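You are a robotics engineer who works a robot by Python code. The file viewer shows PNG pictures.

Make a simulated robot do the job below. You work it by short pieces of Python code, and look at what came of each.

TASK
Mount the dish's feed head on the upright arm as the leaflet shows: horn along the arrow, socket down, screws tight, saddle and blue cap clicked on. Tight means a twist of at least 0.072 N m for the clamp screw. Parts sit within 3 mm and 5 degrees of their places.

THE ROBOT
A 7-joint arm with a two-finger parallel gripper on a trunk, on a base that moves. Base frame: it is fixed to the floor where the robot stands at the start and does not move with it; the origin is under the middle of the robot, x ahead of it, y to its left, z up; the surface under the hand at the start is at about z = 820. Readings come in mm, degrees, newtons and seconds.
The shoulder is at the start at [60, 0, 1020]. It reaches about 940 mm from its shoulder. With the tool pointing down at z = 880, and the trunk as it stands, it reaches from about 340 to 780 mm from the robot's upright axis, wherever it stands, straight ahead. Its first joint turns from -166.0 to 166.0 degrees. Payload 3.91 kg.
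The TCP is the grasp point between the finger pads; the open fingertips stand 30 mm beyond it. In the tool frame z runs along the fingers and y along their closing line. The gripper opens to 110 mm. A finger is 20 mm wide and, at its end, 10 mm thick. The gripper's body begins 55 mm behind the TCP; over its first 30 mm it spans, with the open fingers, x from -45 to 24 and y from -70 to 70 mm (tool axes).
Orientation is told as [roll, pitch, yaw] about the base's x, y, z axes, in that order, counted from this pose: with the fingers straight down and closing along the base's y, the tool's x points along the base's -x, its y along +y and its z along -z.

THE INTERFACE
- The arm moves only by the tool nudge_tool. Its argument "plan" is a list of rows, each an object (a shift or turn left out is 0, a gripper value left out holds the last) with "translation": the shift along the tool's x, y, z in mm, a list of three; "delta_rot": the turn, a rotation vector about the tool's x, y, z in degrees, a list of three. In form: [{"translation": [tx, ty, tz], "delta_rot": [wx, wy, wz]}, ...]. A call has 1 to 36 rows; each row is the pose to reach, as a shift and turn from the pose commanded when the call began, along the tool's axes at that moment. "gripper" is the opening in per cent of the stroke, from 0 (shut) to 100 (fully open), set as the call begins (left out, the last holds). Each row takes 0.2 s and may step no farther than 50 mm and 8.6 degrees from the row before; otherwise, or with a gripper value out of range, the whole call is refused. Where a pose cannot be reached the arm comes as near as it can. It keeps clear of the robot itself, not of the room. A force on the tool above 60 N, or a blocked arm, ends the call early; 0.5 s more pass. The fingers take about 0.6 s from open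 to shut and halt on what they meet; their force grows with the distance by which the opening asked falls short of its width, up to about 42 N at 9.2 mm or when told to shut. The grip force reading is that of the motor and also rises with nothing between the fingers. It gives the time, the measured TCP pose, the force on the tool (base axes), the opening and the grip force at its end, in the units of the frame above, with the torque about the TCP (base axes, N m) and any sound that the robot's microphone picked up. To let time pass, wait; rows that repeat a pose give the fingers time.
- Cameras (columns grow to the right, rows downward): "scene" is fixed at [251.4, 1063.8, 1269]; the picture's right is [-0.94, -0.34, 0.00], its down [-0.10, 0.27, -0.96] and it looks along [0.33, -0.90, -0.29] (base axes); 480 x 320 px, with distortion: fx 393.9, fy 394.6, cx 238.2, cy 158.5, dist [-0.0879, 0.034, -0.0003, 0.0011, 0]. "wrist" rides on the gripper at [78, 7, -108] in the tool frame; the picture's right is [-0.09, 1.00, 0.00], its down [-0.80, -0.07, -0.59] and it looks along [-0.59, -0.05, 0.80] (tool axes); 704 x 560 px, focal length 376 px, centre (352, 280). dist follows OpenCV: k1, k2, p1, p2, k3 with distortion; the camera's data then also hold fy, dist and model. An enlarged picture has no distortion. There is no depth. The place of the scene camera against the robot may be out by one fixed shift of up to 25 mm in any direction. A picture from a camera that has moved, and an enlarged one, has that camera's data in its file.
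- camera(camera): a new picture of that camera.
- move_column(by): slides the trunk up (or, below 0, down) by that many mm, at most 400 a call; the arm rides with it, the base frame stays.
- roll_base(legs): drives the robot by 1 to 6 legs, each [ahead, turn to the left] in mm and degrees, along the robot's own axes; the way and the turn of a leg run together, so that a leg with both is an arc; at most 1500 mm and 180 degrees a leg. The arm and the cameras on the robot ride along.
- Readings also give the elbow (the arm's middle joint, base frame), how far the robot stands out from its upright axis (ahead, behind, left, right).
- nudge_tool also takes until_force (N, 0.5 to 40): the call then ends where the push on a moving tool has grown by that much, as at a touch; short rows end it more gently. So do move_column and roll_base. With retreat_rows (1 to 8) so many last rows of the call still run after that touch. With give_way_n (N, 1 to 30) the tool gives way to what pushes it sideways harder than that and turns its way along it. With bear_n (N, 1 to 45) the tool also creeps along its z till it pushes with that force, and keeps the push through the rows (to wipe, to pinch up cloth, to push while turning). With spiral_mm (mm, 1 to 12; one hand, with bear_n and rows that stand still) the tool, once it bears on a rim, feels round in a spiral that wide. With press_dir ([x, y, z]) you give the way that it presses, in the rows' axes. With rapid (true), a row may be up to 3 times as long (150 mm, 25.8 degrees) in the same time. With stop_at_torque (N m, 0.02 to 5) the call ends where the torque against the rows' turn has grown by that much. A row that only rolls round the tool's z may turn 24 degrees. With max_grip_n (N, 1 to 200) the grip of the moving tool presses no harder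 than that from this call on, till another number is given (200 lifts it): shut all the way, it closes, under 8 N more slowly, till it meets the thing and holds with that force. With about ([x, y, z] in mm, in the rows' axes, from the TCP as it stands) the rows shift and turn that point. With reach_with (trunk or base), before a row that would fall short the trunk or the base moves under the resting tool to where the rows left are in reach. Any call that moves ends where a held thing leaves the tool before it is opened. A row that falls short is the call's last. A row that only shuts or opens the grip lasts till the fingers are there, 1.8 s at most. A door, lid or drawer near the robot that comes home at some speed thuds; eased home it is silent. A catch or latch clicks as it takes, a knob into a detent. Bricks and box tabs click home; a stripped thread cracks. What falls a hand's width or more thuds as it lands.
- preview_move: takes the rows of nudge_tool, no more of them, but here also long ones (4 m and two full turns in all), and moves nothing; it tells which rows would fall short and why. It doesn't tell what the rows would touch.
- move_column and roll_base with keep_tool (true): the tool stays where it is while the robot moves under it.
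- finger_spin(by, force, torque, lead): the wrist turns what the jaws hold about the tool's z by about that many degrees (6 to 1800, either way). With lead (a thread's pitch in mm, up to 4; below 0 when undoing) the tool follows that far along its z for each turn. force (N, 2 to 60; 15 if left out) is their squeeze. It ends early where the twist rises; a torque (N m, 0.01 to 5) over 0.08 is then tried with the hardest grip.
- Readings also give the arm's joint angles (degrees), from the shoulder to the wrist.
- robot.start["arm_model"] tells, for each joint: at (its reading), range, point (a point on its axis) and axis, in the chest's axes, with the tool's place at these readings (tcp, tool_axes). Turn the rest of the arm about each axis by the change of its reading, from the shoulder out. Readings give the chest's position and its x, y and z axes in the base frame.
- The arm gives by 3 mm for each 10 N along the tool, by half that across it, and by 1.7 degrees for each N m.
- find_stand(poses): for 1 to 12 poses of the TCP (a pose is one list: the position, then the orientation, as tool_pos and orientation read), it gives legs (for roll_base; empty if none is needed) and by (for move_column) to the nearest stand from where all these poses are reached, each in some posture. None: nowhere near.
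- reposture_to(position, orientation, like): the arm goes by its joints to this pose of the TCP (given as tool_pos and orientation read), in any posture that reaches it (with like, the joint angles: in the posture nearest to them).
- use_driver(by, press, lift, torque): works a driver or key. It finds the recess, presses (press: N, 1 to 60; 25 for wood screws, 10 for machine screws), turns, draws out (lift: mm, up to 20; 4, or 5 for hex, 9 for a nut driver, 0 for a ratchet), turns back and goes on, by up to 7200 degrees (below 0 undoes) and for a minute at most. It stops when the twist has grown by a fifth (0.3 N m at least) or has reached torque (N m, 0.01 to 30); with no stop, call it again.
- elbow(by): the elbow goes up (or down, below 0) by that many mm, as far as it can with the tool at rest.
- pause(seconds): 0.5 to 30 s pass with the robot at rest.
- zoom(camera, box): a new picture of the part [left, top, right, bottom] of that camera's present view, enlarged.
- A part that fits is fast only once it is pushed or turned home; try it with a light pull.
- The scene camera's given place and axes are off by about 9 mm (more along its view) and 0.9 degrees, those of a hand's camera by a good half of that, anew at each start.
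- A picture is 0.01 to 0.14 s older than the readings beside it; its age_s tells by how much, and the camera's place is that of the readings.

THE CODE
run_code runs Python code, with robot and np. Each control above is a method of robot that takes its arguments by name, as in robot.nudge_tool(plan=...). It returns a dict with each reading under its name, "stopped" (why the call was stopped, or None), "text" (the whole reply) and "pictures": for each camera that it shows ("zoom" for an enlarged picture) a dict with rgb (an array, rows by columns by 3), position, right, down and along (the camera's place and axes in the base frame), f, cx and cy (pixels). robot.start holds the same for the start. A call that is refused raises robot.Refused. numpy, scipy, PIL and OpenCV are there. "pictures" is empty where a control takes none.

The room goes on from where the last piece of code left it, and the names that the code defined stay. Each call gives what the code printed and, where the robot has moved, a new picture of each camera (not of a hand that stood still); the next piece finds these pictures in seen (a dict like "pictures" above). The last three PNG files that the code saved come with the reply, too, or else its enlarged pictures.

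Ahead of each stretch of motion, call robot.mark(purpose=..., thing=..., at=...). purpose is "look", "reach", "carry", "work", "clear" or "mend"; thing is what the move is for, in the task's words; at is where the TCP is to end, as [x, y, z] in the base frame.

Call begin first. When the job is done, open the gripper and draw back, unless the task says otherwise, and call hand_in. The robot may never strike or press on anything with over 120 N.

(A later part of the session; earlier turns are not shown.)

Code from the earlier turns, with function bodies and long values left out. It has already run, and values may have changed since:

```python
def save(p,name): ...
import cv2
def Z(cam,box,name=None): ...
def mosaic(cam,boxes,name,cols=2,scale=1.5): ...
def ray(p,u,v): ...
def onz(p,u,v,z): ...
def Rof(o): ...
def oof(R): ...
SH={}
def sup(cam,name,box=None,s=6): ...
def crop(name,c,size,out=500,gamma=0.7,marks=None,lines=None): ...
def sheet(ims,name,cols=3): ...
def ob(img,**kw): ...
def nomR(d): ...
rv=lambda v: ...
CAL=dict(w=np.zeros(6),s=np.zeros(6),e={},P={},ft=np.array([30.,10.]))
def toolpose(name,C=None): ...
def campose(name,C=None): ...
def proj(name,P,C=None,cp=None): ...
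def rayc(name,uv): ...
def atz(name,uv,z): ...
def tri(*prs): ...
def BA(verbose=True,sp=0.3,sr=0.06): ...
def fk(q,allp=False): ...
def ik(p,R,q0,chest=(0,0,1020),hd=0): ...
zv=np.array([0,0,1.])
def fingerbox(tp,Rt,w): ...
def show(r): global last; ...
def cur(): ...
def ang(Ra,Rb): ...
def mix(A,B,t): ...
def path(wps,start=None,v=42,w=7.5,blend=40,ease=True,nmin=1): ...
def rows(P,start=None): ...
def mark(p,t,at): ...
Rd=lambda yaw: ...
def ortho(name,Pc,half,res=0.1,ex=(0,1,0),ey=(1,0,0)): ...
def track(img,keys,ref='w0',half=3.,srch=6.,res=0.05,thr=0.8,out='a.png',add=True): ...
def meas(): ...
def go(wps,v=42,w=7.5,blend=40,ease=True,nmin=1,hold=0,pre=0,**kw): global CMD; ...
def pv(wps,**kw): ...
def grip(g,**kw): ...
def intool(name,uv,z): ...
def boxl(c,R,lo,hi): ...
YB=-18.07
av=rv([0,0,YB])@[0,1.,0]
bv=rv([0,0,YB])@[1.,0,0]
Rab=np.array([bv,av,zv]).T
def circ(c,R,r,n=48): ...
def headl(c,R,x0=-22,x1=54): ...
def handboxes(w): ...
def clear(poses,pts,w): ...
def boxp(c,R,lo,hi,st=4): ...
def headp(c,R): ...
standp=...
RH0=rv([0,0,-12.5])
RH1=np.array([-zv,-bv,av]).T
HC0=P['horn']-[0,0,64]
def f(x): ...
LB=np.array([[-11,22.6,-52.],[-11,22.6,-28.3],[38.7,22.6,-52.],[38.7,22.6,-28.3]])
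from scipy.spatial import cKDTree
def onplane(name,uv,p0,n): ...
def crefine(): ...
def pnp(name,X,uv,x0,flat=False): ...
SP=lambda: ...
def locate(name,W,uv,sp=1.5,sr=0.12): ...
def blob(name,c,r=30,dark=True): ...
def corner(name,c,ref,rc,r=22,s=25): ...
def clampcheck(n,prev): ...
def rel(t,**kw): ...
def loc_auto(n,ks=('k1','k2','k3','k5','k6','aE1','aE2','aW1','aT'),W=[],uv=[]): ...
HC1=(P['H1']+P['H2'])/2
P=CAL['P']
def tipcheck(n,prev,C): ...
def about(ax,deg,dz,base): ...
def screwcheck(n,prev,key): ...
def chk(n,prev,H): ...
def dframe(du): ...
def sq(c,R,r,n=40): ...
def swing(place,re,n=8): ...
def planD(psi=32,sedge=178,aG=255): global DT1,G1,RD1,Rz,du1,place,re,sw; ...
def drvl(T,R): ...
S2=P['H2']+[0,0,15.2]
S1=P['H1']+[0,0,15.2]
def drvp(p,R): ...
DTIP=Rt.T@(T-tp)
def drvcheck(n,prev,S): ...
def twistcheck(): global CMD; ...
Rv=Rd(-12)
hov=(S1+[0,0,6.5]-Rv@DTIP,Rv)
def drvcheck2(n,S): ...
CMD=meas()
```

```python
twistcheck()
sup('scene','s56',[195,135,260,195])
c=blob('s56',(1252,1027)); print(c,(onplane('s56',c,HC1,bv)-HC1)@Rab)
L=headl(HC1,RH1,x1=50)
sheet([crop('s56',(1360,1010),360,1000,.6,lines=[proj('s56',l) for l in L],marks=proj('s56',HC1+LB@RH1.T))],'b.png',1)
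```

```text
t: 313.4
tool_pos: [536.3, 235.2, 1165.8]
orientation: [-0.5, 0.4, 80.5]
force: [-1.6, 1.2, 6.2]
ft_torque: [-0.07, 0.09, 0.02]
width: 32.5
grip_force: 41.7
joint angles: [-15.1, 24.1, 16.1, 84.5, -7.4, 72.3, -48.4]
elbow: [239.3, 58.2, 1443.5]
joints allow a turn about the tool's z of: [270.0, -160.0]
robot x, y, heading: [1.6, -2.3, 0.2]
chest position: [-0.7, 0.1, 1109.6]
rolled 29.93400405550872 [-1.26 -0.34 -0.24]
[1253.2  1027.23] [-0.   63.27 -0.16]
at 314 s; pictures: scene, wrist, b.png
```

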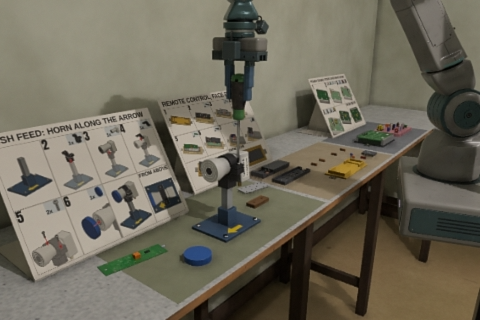

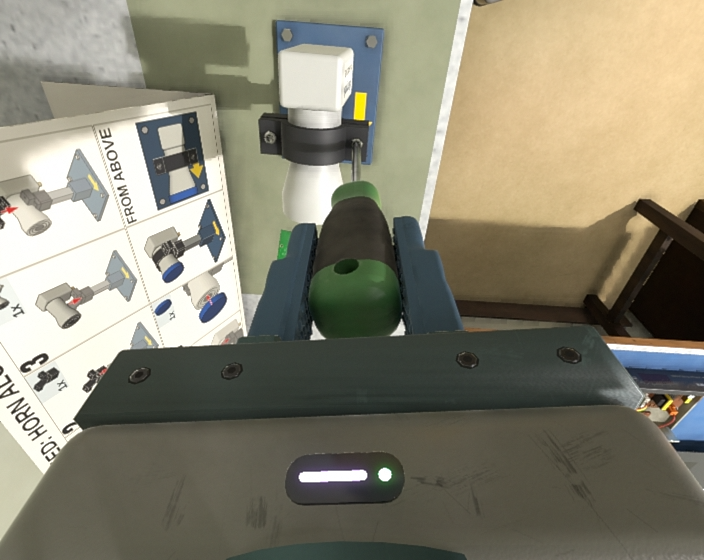

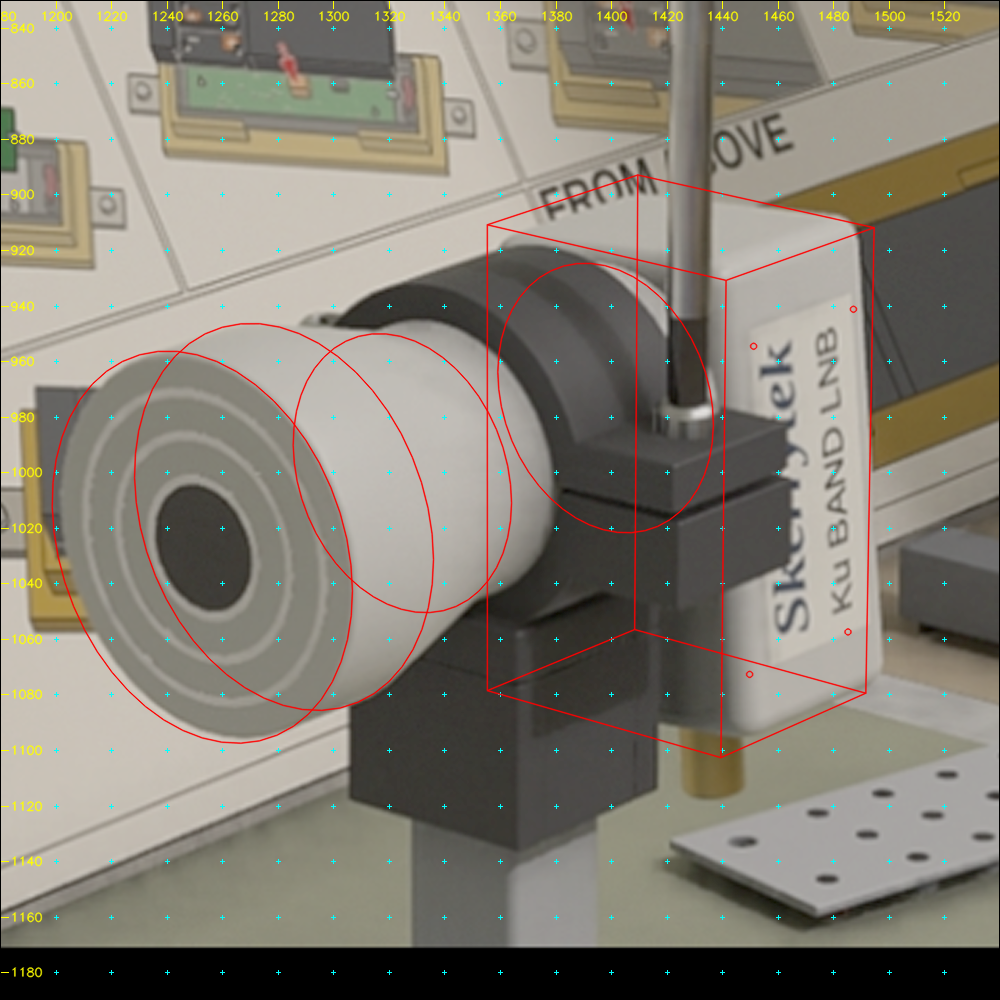

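```python
sup('wrist','w56',[230,0,480,240])
def headfit(n,ref='s12',Rref=None,cref=None):
    # match the label texture on the near face, from the standing head in s7
    out=[]
    g=np.stack(np.meshgrid(np.arange(-11,39,.25),np.arange(-52,-38,.25),indexing='ij'),-1); Q=np.stack([g[...,0],np.full(g.shape[:2],22.4),g[...,1]],-1)
    def samp(name,c,R):
        uv=proj(name,c+Q@R.T).astype(np.float32)-.5; a=cv2.remap(SH[name]['rgb'].mean(2).astype(np.float32) if False else G[name],uv[...,0],uv[...,1],cv2.INTER_LINEAR); a=a-cv2.GaussianBlur(a,(0,0),12); return a/np.linalg.norm(a)
    G={k:cv2.cvtColor(SH[k]['rgb'],cv2.COLOR_RGB2GRAY).astype(np.float32) for k in (n,'s5')}
    A=samp('s5',HC0,RH0); c=blob(n,(1252,1027)); h=onplane(n,c,HC1,bv); c0=h-64*av
    best=max(((np.sum(A*samp(n,c0+da*av+dz*zv,rv(av*r)@RH1)),r,da,dz) for r in np.arange(-3,9,.25) for da in np.arange(-1.5,1.6,.25) for dz in np.arange(-1.5,1.6,.5)))
    print(n,'score %.2f roll %.2f da %.2f dz %.2f'%best,'axial',round((h-HC1)@av-64,2)); return best[1]
for n in ('s12','s21','s34','s42','s51','s52','s54','s55','s56'): headfit(n)
L=headl(HC1,RH1,x1=50)
sheet([crop('w56',proj('w56',HC1-20*av),900,900,1.0,lines=[proj('w56',l) for l in L[:6]])],'b.png',1)
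```

```text
s12 score 0.93 roll 1.75 da 0.50 dz -0.50 axial -0.51
s21 score 0.95 roll 2.00 da 0.50 dz -0.50 axial -0.53
s34 score 0.95 roll 2.25 da 0.50 dz -0.50 axial -0.46
s42 score 0.96 roll 2.00 da 0.25 dz -0.50 axial -0.66
s51 score 0.95 roll 3.75 da 0.50 dz -0.50 axial -0.64
s52 score 0.94 roll 4.50 da 0.50 dz -0.50 axial -0.61
s54 score 0.95 roll 6.50 da 0.50 dz -0.50 axial -0.71
s55 score 0.95 roll 5.50 da 0.25 dz -0.50 axial -0.64
s56 score 0.95 roll 5.25 da 0.25 dz -0.50 axial -0.73
at 318 s; pictures: b.png
```

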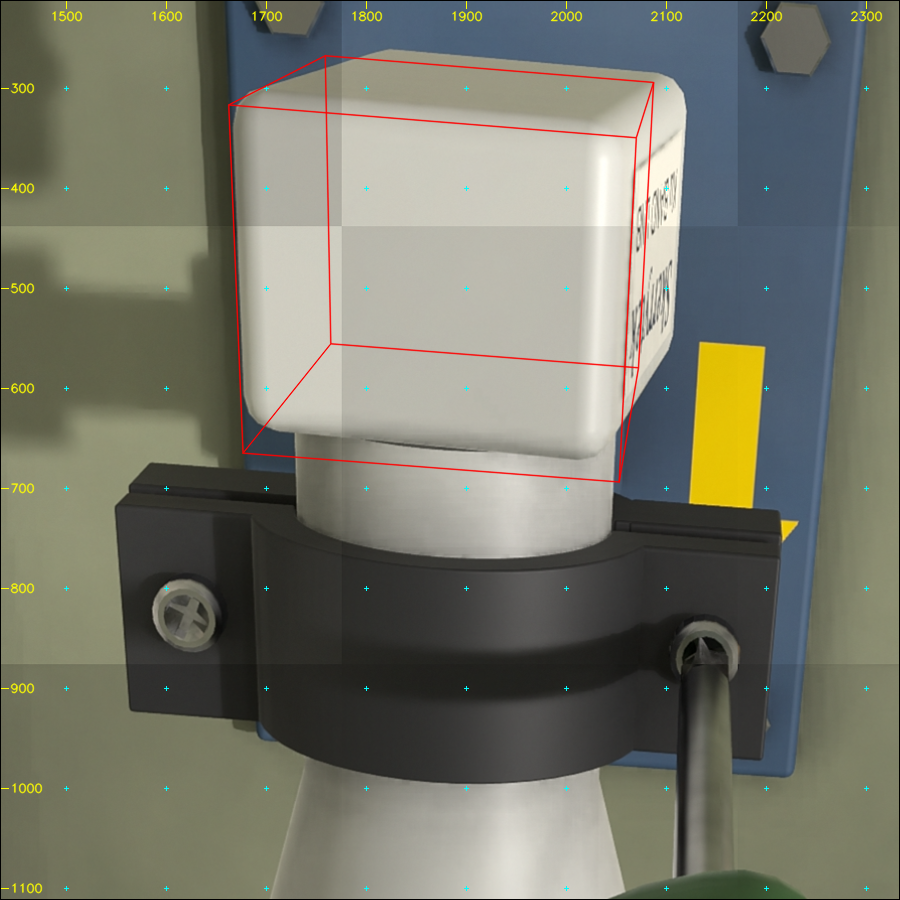

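```python
DTIP=np.array([-0.9,0.5,178.3])
Rp=rv(av*-4)@Rd(YB+90); print(Rp[:,2]@Rab)
def attip(b,a,z,R): return (HC1+Rab@[b,a,z]-R@DTIP,R)
CMD=(meas()[0]-[0,0,2],meas()[1])
wps=[(CMD[0]+[0,0,16],CMD[1]),attip(-37,-40,24,Rp),attip(-34,-40,-54,Rp)]
T=cKDTree(np.vstack([headp(HC1,rv(av*5.3)@RH1),standp,boxp(HC1,Rab,(-42,-13,0),(42,13,8))])); print([round(T.query(drvp(p,R))[0].min(),1) for p,R in path(wps,CMD,blend=10,v=8)])
mark('mend','feed head',attip(-26,-40,-54,Rp)[0])
go(wps,blend=10,v=22)
sup('scene','s57',[195,135,260,195]); headfit('s57')
m=meas(); print((m[0]+m[1]@DTIP-HC1)@Rab)
sheet([crop('s57',(1420,1020),260,800,.6,marks=[proj('s57',m[0]+m[1]@DTIP)])],'b.png',1)
```

```text
[ 0.07  0.   -1.  ]
[np.float64(3.3), np.float64(8.8), np.float64(14.6), np.float64(16.0), np.float64(15.0), np.float64(15.2), np.float64(16.0), np.float64(16.2), np.float64(15.6), np.float64(14.6), np.float64(13.6), np.float64(12.5), np.float64(11.6), np.float64(10.6), np.float64(9.6), np.float64(8.7), np.float64(7.9), np.float64(7.5), np.float64(7.6)]
rows 8
t: 323.2
tool_pos: [515.2, 201.0, 1102.0]
orientation: [-3.4, 0.0, 72.0]
force: [0.1, 0.3, -1.1]
ft_torque: [0.02, 0.02, -0.02]
width: 32.3
grip_force: 41.9
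joint angles: [-14.0, 20.7, 13.6, 100.4, -8.6, 57.3, -40.7]
elbow: [222.4, 49.1, 1453.4]
joints allow a turn about the tool's z of: [270.0, -170.0]
robot x, y, heading: [1.6, -2.3, 0.2]
chest position: [-0.3, 0.3, 1109.6]
aim [ 511.92  200.88 1103.26] [-4.    0.   71.93] meas [ 514.33  201.38 1102.18] [-3.53  0.08 71.85]
s57 score 0.54 roll 5.50 da 0.50 dz -0.50 axial -1.3
[-33.45 -39.07 -55.03]
at 325 s; pictures: scene, wrist, b.png
```

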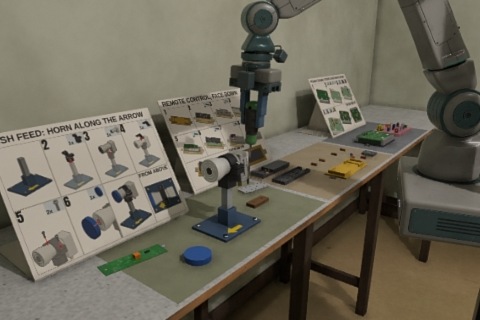

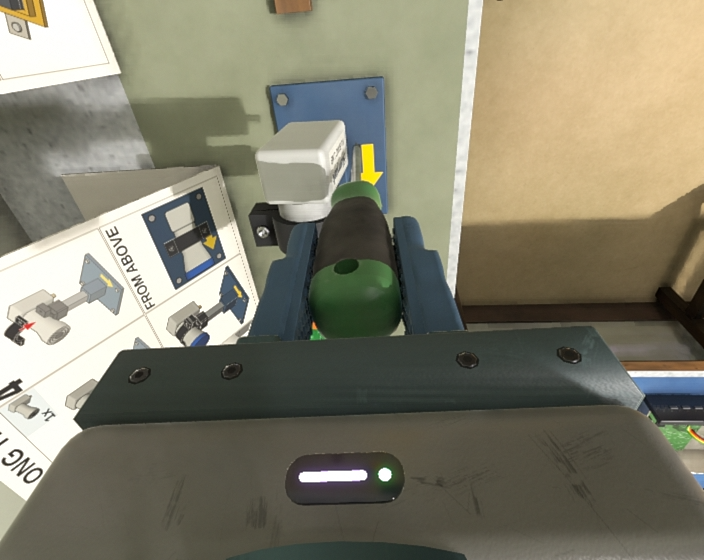

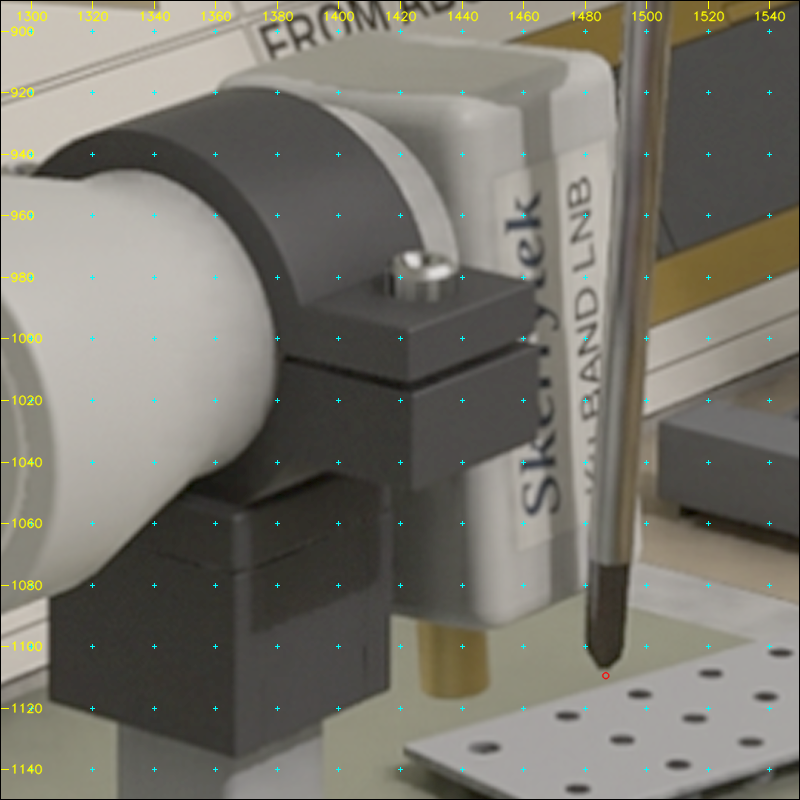

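```python
def sock(n):
    im=SH[n]['rgb'][1096:1125,1400:1470].astype(float); m=(im[...,0]>im[...,2]*1.7)&(im[...,0]>im[...,1]*1.1); xs=np.nonzero(m[4:14].mean(0)>.5)[0]; return xs.min()+1400,xs.max()+1401
go([(CMD[0]+8.5*bv,CMD[1])],v=1.5,ease=False,until_force=6)
sup('scene','s58',[195,135,260,195]); headfit('s58')
m=meas(); print((m[0]+m[1]@DTIP-HC1)@Rab,[(n,sock(n)) for n in('s11','s12','s56','s57','s58')])
sheet([crop('s58',(1420,1020),260,800,.6,marks=[proj('s58',m[0]+m[1]@DTIP)])],'b.png',1)
```

```text
rows 6
t: 326.4
tool_pos: [519.0, 198.2, 1102.7]
orientation: [-2.8, -0.2, 72.0]
force: [-2.7, 0.6, -2.0]
ft_torque: [0.13, 0.46, -0.01]
width: 32.3
grip_force: 41.9
joint angles: [-13.2, 21.4, 13.6, 99.3, -7.9, 58.0, -42.0]
elbow: [225.9, 48.6, 1451.0]
joints allow a turn about the tool's z of: [270.0, -170.0]
robot x, y, heading: [1.6, -2.3, 0.2]
chest position: [-0.5, 0.4, 1109.6]
aim [ 520.    198.24 1103.26] [-4.    0.   71.93] meas [ 519.63  198.09 1102.44] [-2.87 -0.24 71.88]
s58 score 0.24 roll 7.75 da 0.25 dz -1.50 axial -1.65
[-29.25 -39.59 -55.03] [('s11', (np.int64(1418), np.int64(1434))), ('s12', (np.int64(1417), np.int64(1440))), ('s56', (np.int64(1425), np.int64(1448))), ('s57', (np.int64(1426), np.int64(1448))), ('s58', (np.int64(1426), np.int64(1449)))]
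at 330 s; pictures: scene, wrist, b.png
```

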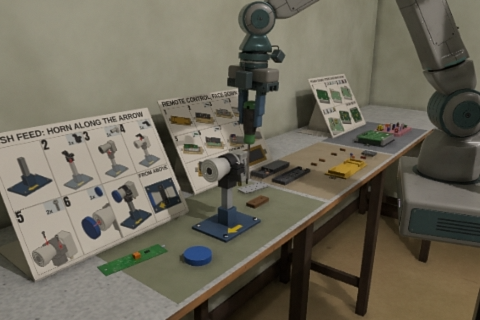

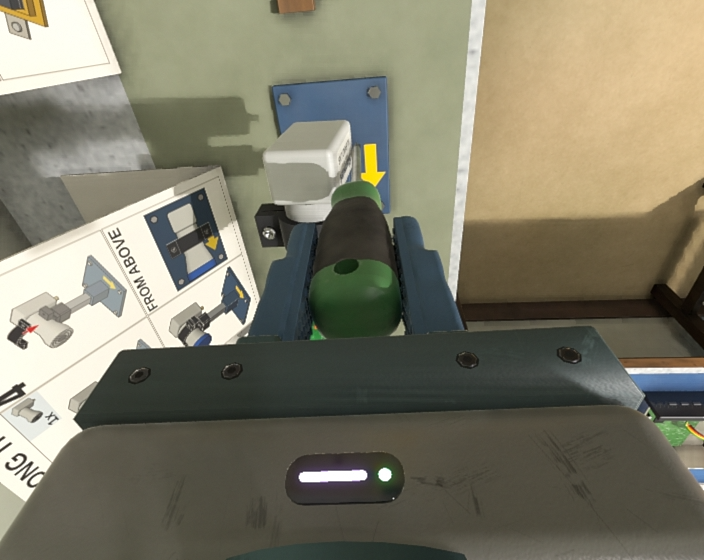

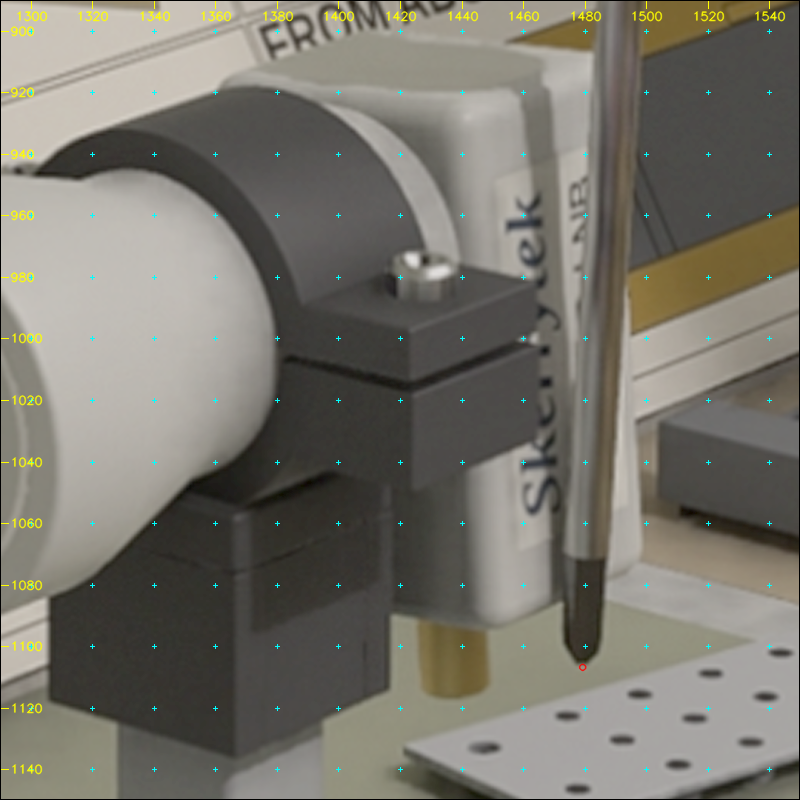

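```python
def quick(n):
    p=Z('scene',[198,146,262,189]); s=6; b=SH['s0']; k=b['f']/p['f']
    M=np.array([[k,0,b['cx']-k*p['cx']+0.5*k-0.5],[0,k,b['cy']-k*p['cy']+0.5*k-0.5]])
    d=dict(b); d['rgb']=cv2.warpAffine(np.asarray(p['rgb']).astype(np.uint8),M,(1700,1250),flags=cv2.INTER_LINEAR); SH[n]=d
def state(n):
    c=blob(n,(1252,1027)); h=(onplane(n,c,HC1,bv)-HC1)@Rab
    im=SH[n]['rgb'][1100:1110,1400:1470].astype(float); w=((im[...,0]-im[...,2])/(im[...,0]+im[...,2])).mean(0); w=np.clip((w-0.2)/0.12,0,1); sx=1400.5+(w*np.arange(70)).sum()/w.sum()
    ax=h[1]-64; roll=1.8+((sx-SX0)-(c[0]-1252.8)*0.85)/2.15
    print(n,'axial %.2f z %.2f socket %.2f (w %.1f) roll %.2f'%(ax,h[2],sx,w.sum(),roll)); return ax,roll,sx
SX0=0; SX0=state('s12')[2]
for n in('s21','s42','s56','s57','s58'): state(n)
go([(CMD[0]+5.5*bv,CMD[1])],v=2,ease=False)
quick('s59'); state('s59')
sheet([crop('s59',(1420,1020),260,800,.6)],'b.png',1)
```

```text
s12 axial -0.51 z 0.11 socket 1428.50 (w 22.5) roll 666.22
s21 axial -0.53 z 0.09 socket 1428.81 (w 22.9) roll 1.94
s42 axial -0.66 z 0.08 socket 1430.18 (w 22.5) roll 2.48
s56 axial -0.73 z -0.16 socket 1436.50 (w 22.3) roll 5.36
s57 axial -1.30 z -0.15 socket 1437.42 (w 22.4) roll 5.39
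s58 axial -1.65 z -0.15 socket 1437.56 (w 22.4) roll 5.21
rows 3
t: 333.9
tool_pos: [523.3, 197.8, 1102.2]
orientation: [-1.9, -0.3, 71.9]
force: [-5.6, 1.6, -1.6]
ft_torque: [0.34, 0.98, 0.03]
width: 32.6
grip_force: 41.7
joint angles: [-12.7, 22.2, 13.8, 98.1, -7.3, 58.9, -42.8]
elbow: [230.0, 46.2, 1447.5]
joints allow a turn about the tool's z of: [270.0, -170.0]
robot x, y, heading: [1.6, -2.3, 0.2]
chest position: [-0.7, 0.6, 1109.6]
aim [ 525.23  196.54 1103.26] [-4.    0.   71.93] meas [ 523.19  197.19 1101.43] [-2.02 -0.24 71.93]
s59 axial -2.32 z -0.09 socket 1438.69 (w 22.6) roll 5.25
at 334 s; pictures: scene, wrist, b.png
```

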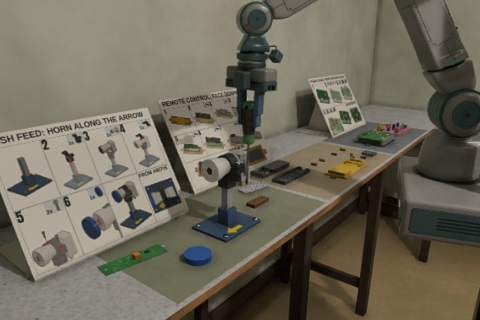

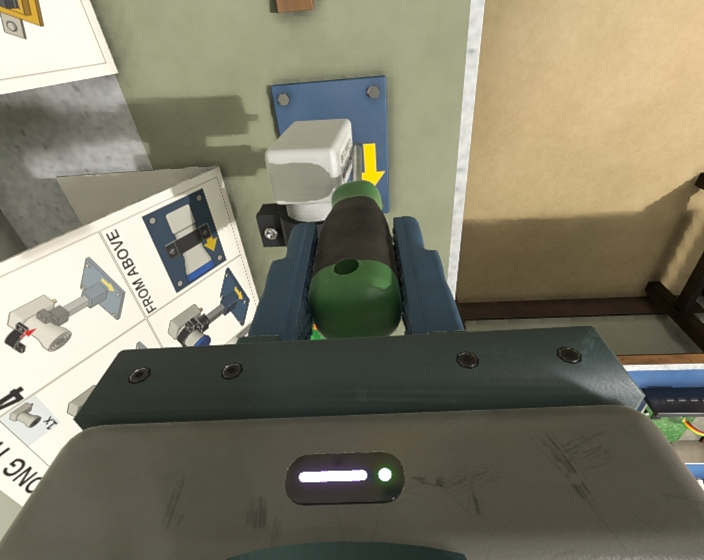

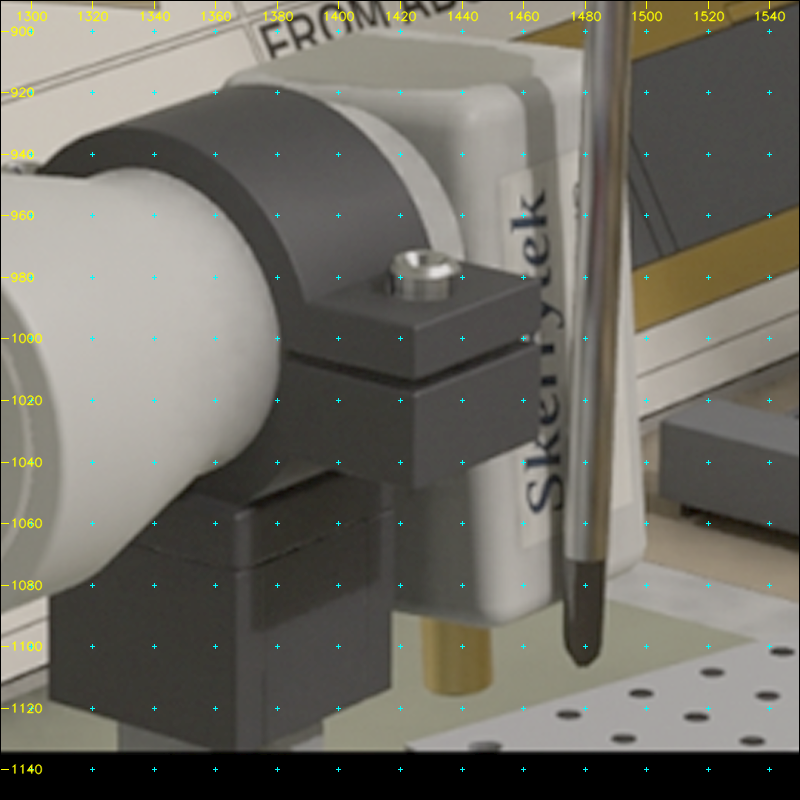

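```python
Rv=Rd(YB+80); hov=(P['H1']+[0,0,12.8+8]-Rv@DTIP,Rv)
mark('mend','clamp screw',hov[0])
go([attip(-36,-40,-50,Rp),attip(-37,-38,30,Rp),(hov[0]+[0,0,10],Rv),hov],blend=10,v=24)
quick('s60'); state('s60')
sup('wrist','w60',[240,20,420,170])
quick('s61'); state('s61')
tp,Rt=toolpose('w60')
sheet([crop('w60',(2150,840),250,533,.6,marks=[proj('w60',tp+Rt@DTIP)]),crop('w60',proj('w60',S2),250,533,.6),crop('w56',proj('w56',S2),250,533,.6)]+[crop(n,(1428,985),100,533,.5,marks=[proj(n,tp+Rt@DTIP)]) for n in('s57','s60','s61')],'b.png',3)
```

```text
rows 8
t: 336.1
tool_pos: [538.3, 232.6, 1177.7]
orientation: [0.3, -0.3, 61.9]
force: [0.6, 1.1, -0.6]
ft_torque: [-0.03, -0.01, 0.03]
width: 32.5
grip_force: 41.9
joint angles: [-16.2, 23.8, 13.5, 82.9, -5.2, 73.9, -31.8]
elbow: [240.5, 61.1, 1439.6]
joints allow a turn about the tool's z of: [220.0, -180.0]
robot x, y, heading: [1.6, -2.3, 0.2]
chest position: [-0.5, 0.0, 1109.6]
aim [ 537.02  234.74 1177.76] [ 0.    0.   61.93] meas [ 538.21  232.58 1177.04] [ 0.17 -0.28 61.9 ]
s60 axial -2.40 z -0.03 socket 1439.34 (w 22.7) roll 5.50
s61 axial -2.40 z -0.04 socket 1439.36 (w 22.6) roll 5.51
at 336 s; pictures: scene, wrist, b.png
```

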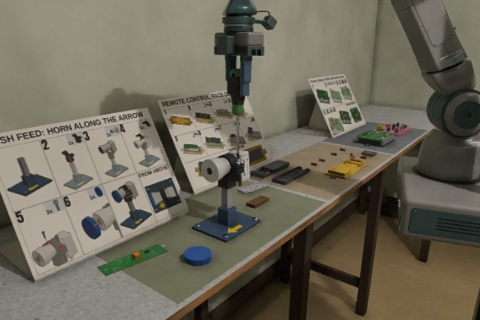

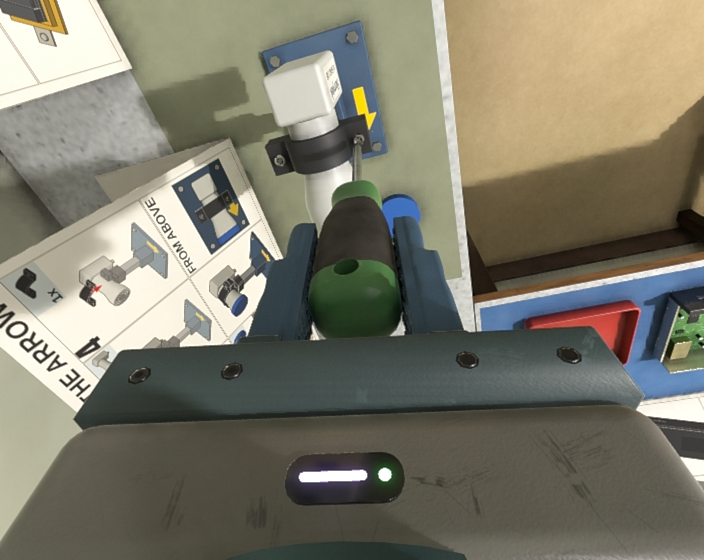

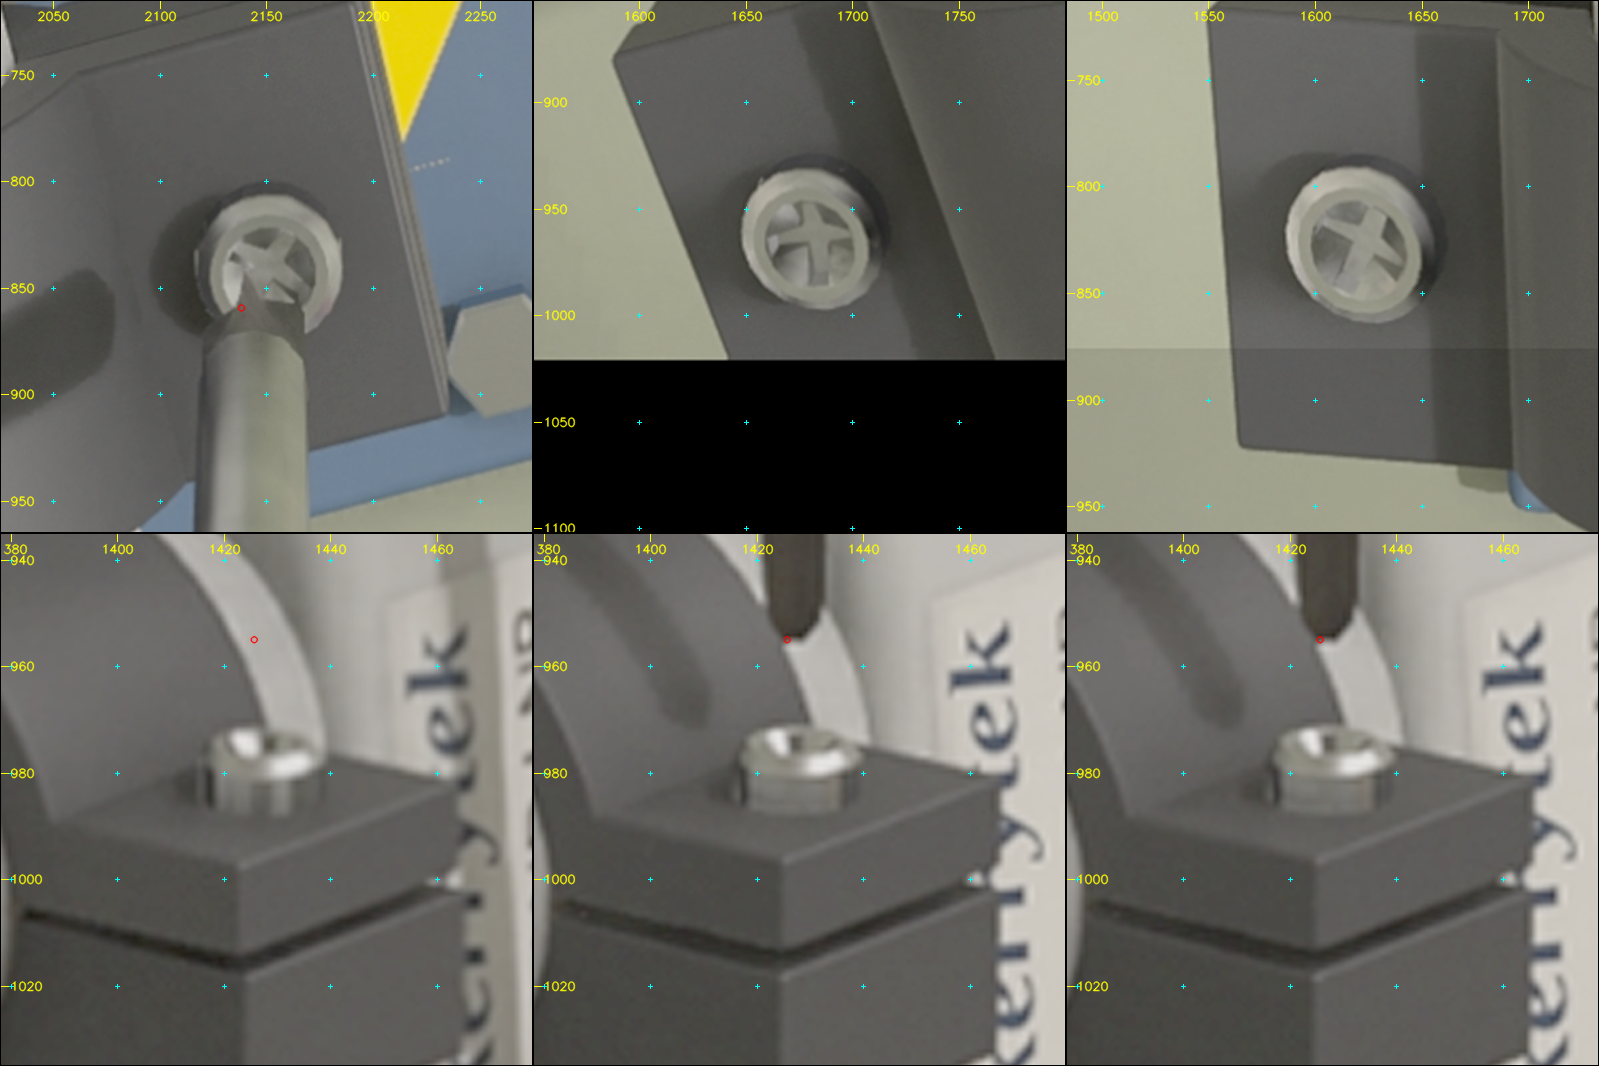

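```python
ims=[]
for n in ('w49','w51','w54','w55','w56','w60'):
    o=ortho(n,P['H2']+[0,0,12],9,18/260,ex=av,ey=bv); o=(255*(o/255.)**.6).astype(np.uint8); cv2.putText(o,n,(3,14),0,.5,(255,255,0)); ims.append(o)
names=('s42','s51','s54','s55','s56','s60')
ims+=[crop(n,(1298,942),40,260,.5) for n in names]+[crop(n,(1428,995),70,260,.5) for n in names]+[crop(n,(1345,935),60,260,.5) for n in names]
sheet(ims,'b.png',6)
def shift(n,ref,c,r=10):
    g=lambda n: cv2.cvtColor(SH[n]['rgb'][c[1]-r:c[1]+r,c[0]-r:c[0]+r],cv2.COLOR_RGB2GRAY).astype(np.float32)
    try: return cv2.findTransformECC(g(ref),g(n),np.eye(2,3,dtype=np.float32),cv2.MOTION_TRANSLATION,(3,100,1e-5),None,3)[1][:,2]
    except Exception as e: return None
for n in('s21','s25','s34','s42','s51','s52','s54','s55','s56','s57','s58','s59','s60'):
    print(n,'near ear corner',shift(n,'s21',(1423,997),8),'arch top',shift(n,'s21',(1374,917),10))
```

```text
s21 near ear corner [-0.  0.] arch top [-0. -0.]
s25 near ear corner [-0.5  -0.03] arch top [7.24 0.08]
s34 near ear corner [-2.62 -2.4 ] arch top [16.54  1.99]
s42 near ear corner [-0.68  3.72] arch top [6.27 0.67]
s51 near ear corner [-1.94  1.31] arch top [-0.32  0.69]
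s52 near ear corner [-2.8  -1.18] arch top [-0.18  1.75]
s54 near ear corner [-2.29 -1.49] arch top [1.06 1.95]
s55 near ear corner [-2.39  0.02] arch top [6.26 2.2 ]
s56 near ear corner [-2.35  0.69] arch top [6.2  2.43]
s57 near ear corner [-2.34 -0.04] arch top [9.77 2.98]
s58 near ear corner [-1.76 -0.13] arch top None
s59 near ear corner [-0.14 -0.89] arch top None
s60 near ear corner [ 0.1  -0.96] arch top [7.29 1.38]
at 336 s; pictures: b.png
```

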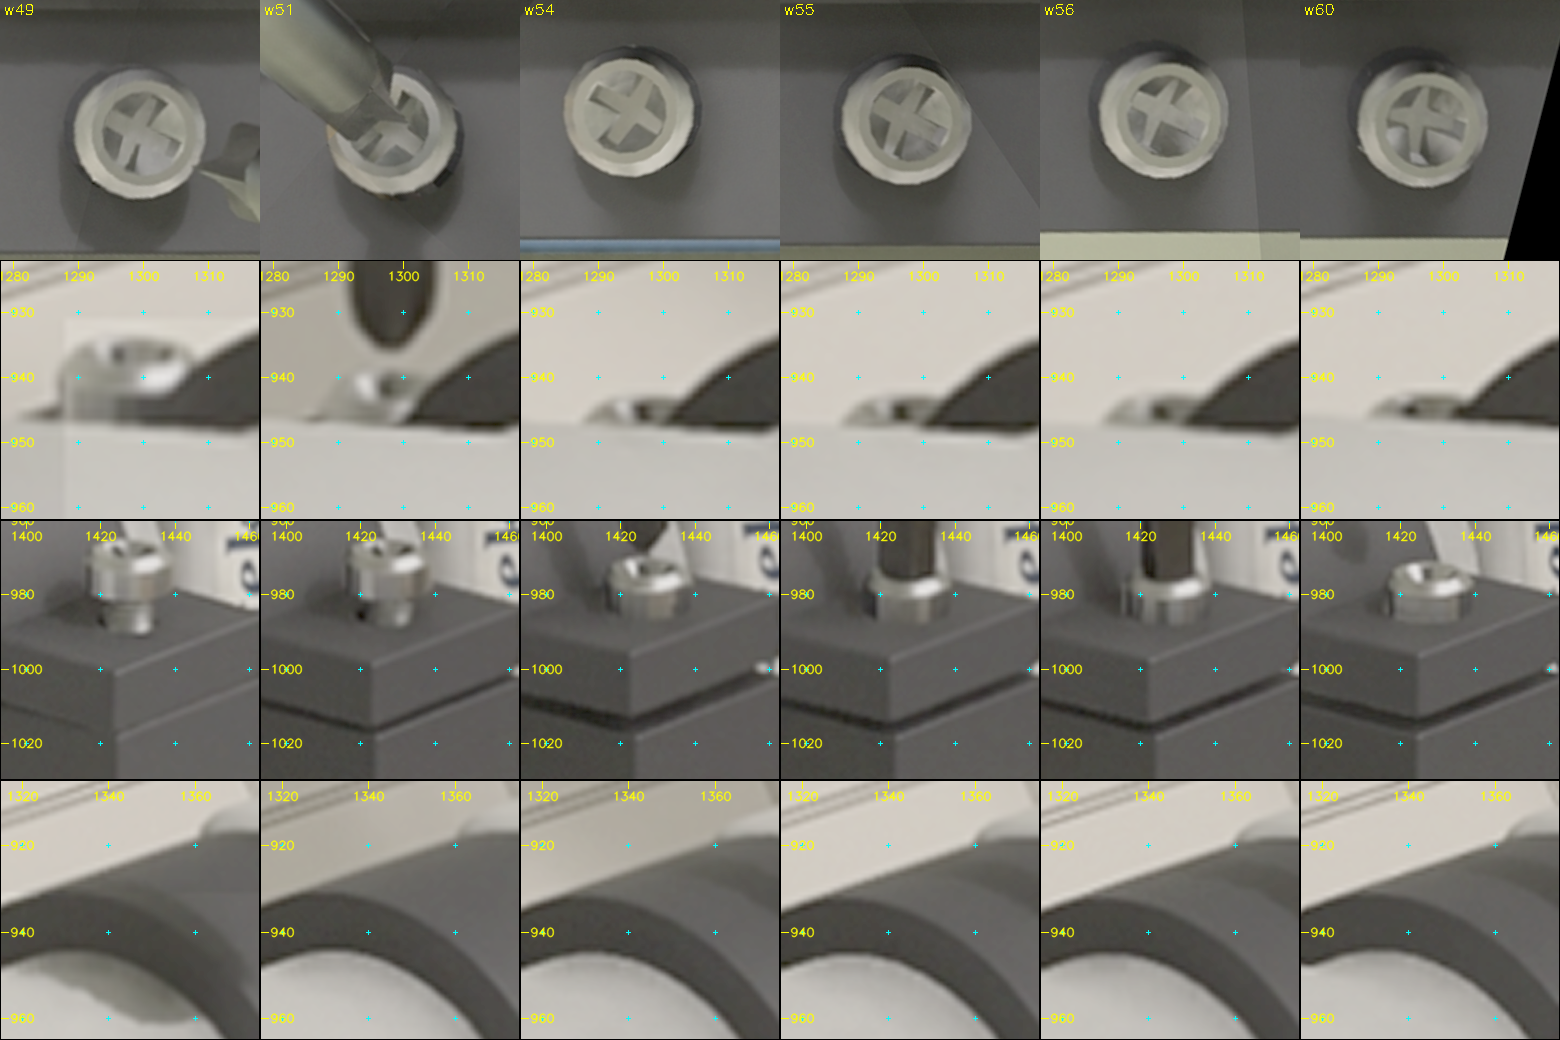

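```python
sheet([crop('s0',(335,1545),130,750,.6),crop('s0',(765,1165),90,750,.5)],'b.png',2)
```

```text
at 336 s; pictures: b.png
```

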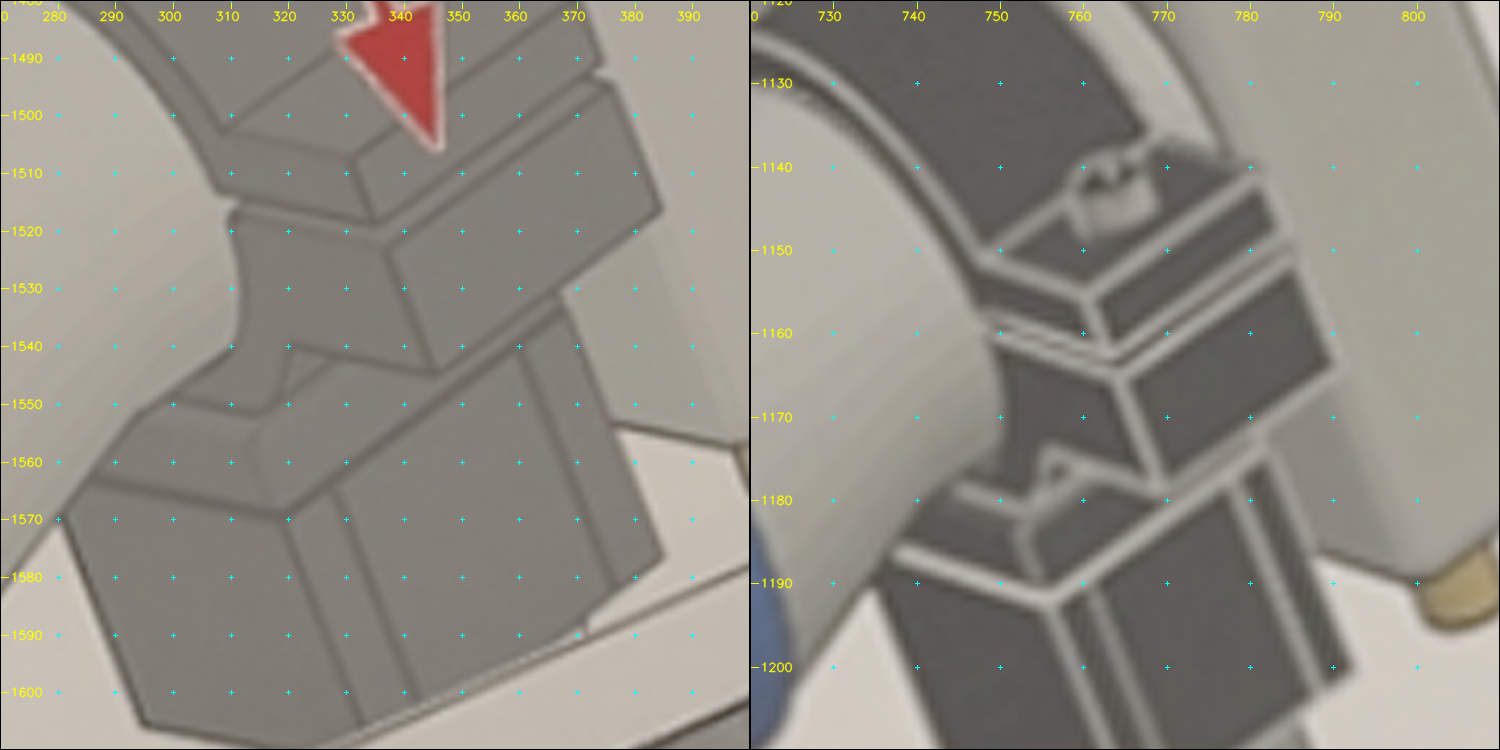

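```python
CAL['e']['w60']=np.zeros(6)
locate('w60',[P['H1']+[0,0,12.6],P['H2']+[0,0,11.4]],[(2153,842),(1681.5,966.5)])
tp,Rt=toolpose('w60'); T,e=tri(('w60',(2143,860)),('s61',(1427,955))); DTIP=Rt.T@(T-tp); print(DTIP,e,(T-P['H1'])@Rab)
CMD=mix(CMD,(tp,Rt),.7)
S2=P['H2']+[0,0,11.5]; S1=P['H1']+[0,0,12.7]
Rv=Rd(0); hov=(S2+[0,0,6]-Rv@DTIP,Rv)
mark('mend','clamp screw',hov[0])
go([(CMD[0]+[0,0,20],mix(CMD,hov,.1)[1]),(hov[0]+[0,0,23],mix(CMD,hov,.9)[1]),hov],blend=12,v=18)
q=drvcheck2('w62',S2)
```

```text
locate [ 0.52  0.21 -0.15  0.01  0.02 -0.11] res [ 0.1  0.9 -0.1 -0.9]
[ -0.67   1.32 177.9 ] [0.3, 0.3] [ 1.08 -0.52 20.05]
rows 11
t: 338.7
tool_pos: [600.3, 214.6, 1174.4]
orientation: [0.0, 0.4, 0.0]
force: [0.3, -0.1, -1.3]
ft_torque: [-0.02, -0.01, -0.01]
width: 32.5
grip_force: 42.0
joint angles: [-20.9, 31.6, 1.0, 70.2, -0.4, 78.6, 21.9]
elbow: [277.7, 81.8, 1416.0]
joints allow a turn about the tool's z of: [170.0, -210.0]
robot x, y, heading: [1.6, -2.3, 0.2]
chest position: [-0.2, 0.4, 1109.6]
aim [ 598.88  213.94 1174.05] [0. 0. 0.] meas [ 601.18  215.35 1174.4 ] [ 0.03  0.43 -0.01]
['k3', 'k5', 'k6', 'aT', 'aW1', 'aE1']
locate [-1.33 -1.54  0.55 -0.06  0.05 -0.05] res [ 0.   0.  -0.2 -0.1  0.  -0.1  0.2  0.1 -0.  -0.1 -0.3  0.1]
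tip-screw [-0.22  0.07  6.9 ] [-0.02  0.5  -0.07]
at 339 s; pictures: scene, wrist, c.png, b.png
```

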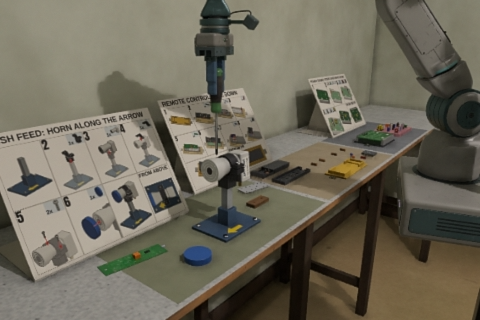

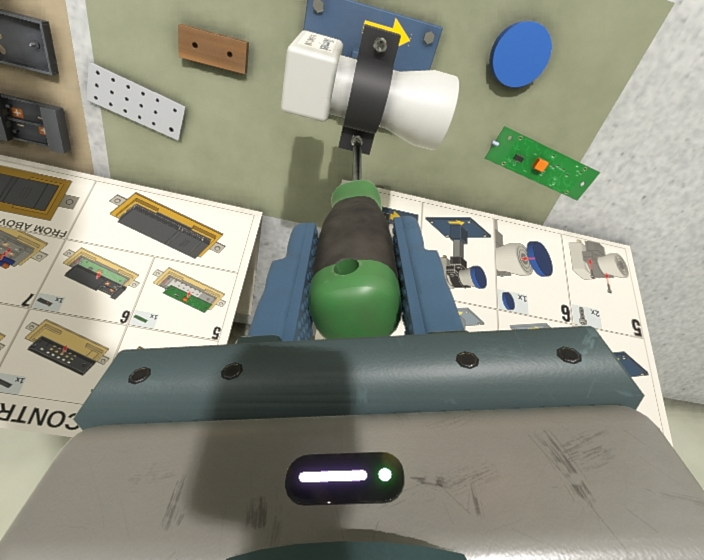

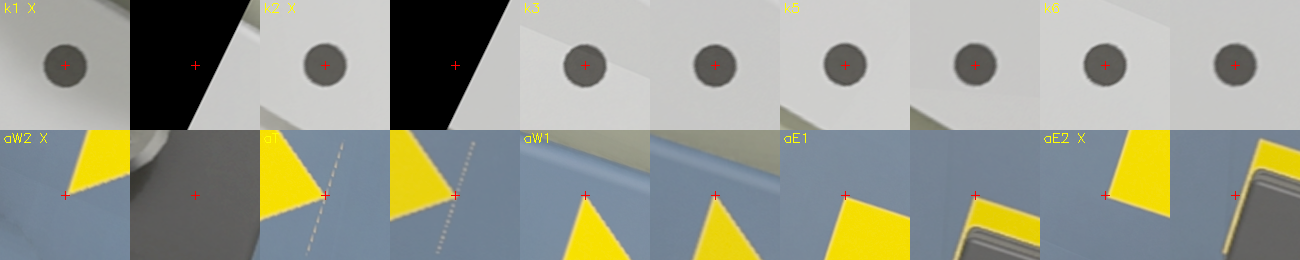

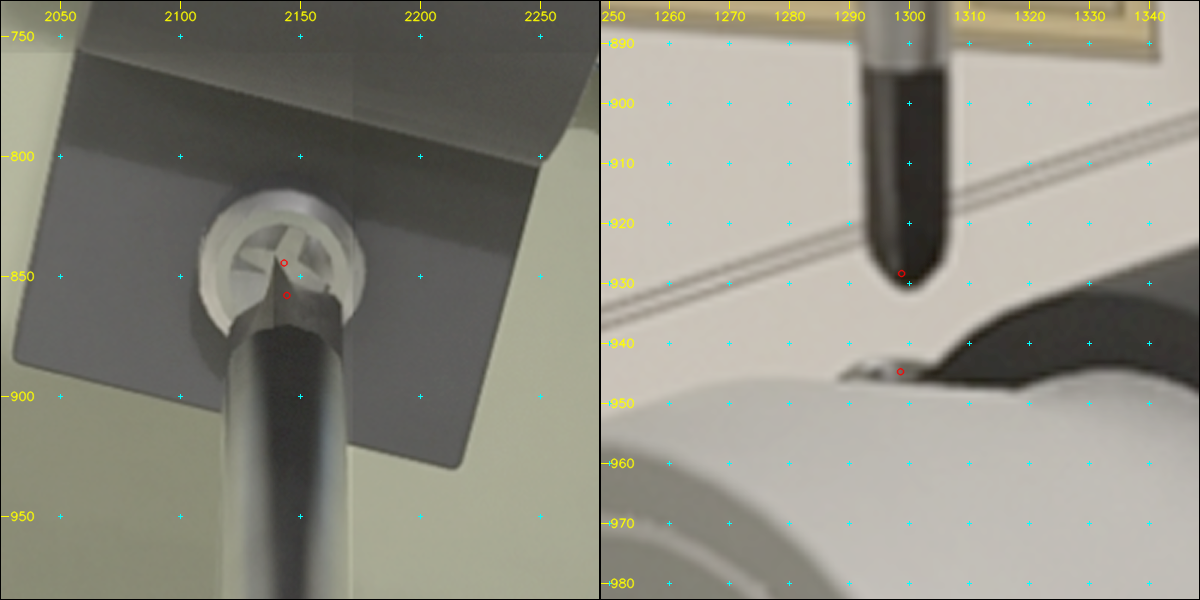

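```python
r=show(robot.use_driver(by=-630,press=10,lift=4))
CMD=meas(); print(CMD[0],oof(CMD[1]))
quick('s63'); state('s63'); print(shift('s63','s21',(1423,997),8))
sheet([crop('s63',(1380,1010),260,900,.5,marks=[proj('s63',S2),proj('s63',S1)])],'b.png',1)
```

```text
t: 393.2
tool_pos: [600.7, 214.8, 1169.6]
orientation: [0.0, -0.3, 175.8]
force: [-0.3, 0.2, -0.3]
ft_torque: [0.0, -0.03, 0.01]
width: 32.5
grip_force: 42.2
joint angles: [0.5, 36.3, 38.4, 70.1, -21.7, 81.0, -140.2]
elbow: [309.5, 19.0, 1400.6]
robot x, y, heading: [1.6, -2.3, 0.2]
chest position: [-0.3, 0.2, 1109.6]
turned: -533.0
[ 600.51  215.17 1170.65] [ -0.01  -0.4  175.96]
s63 axial -3.07 z 0.14 socket 1439.51 (w 22.7) roll 5.10
[ 1.09 -0.11]
at 393 s; pictures: scene, wrist, b.png
```

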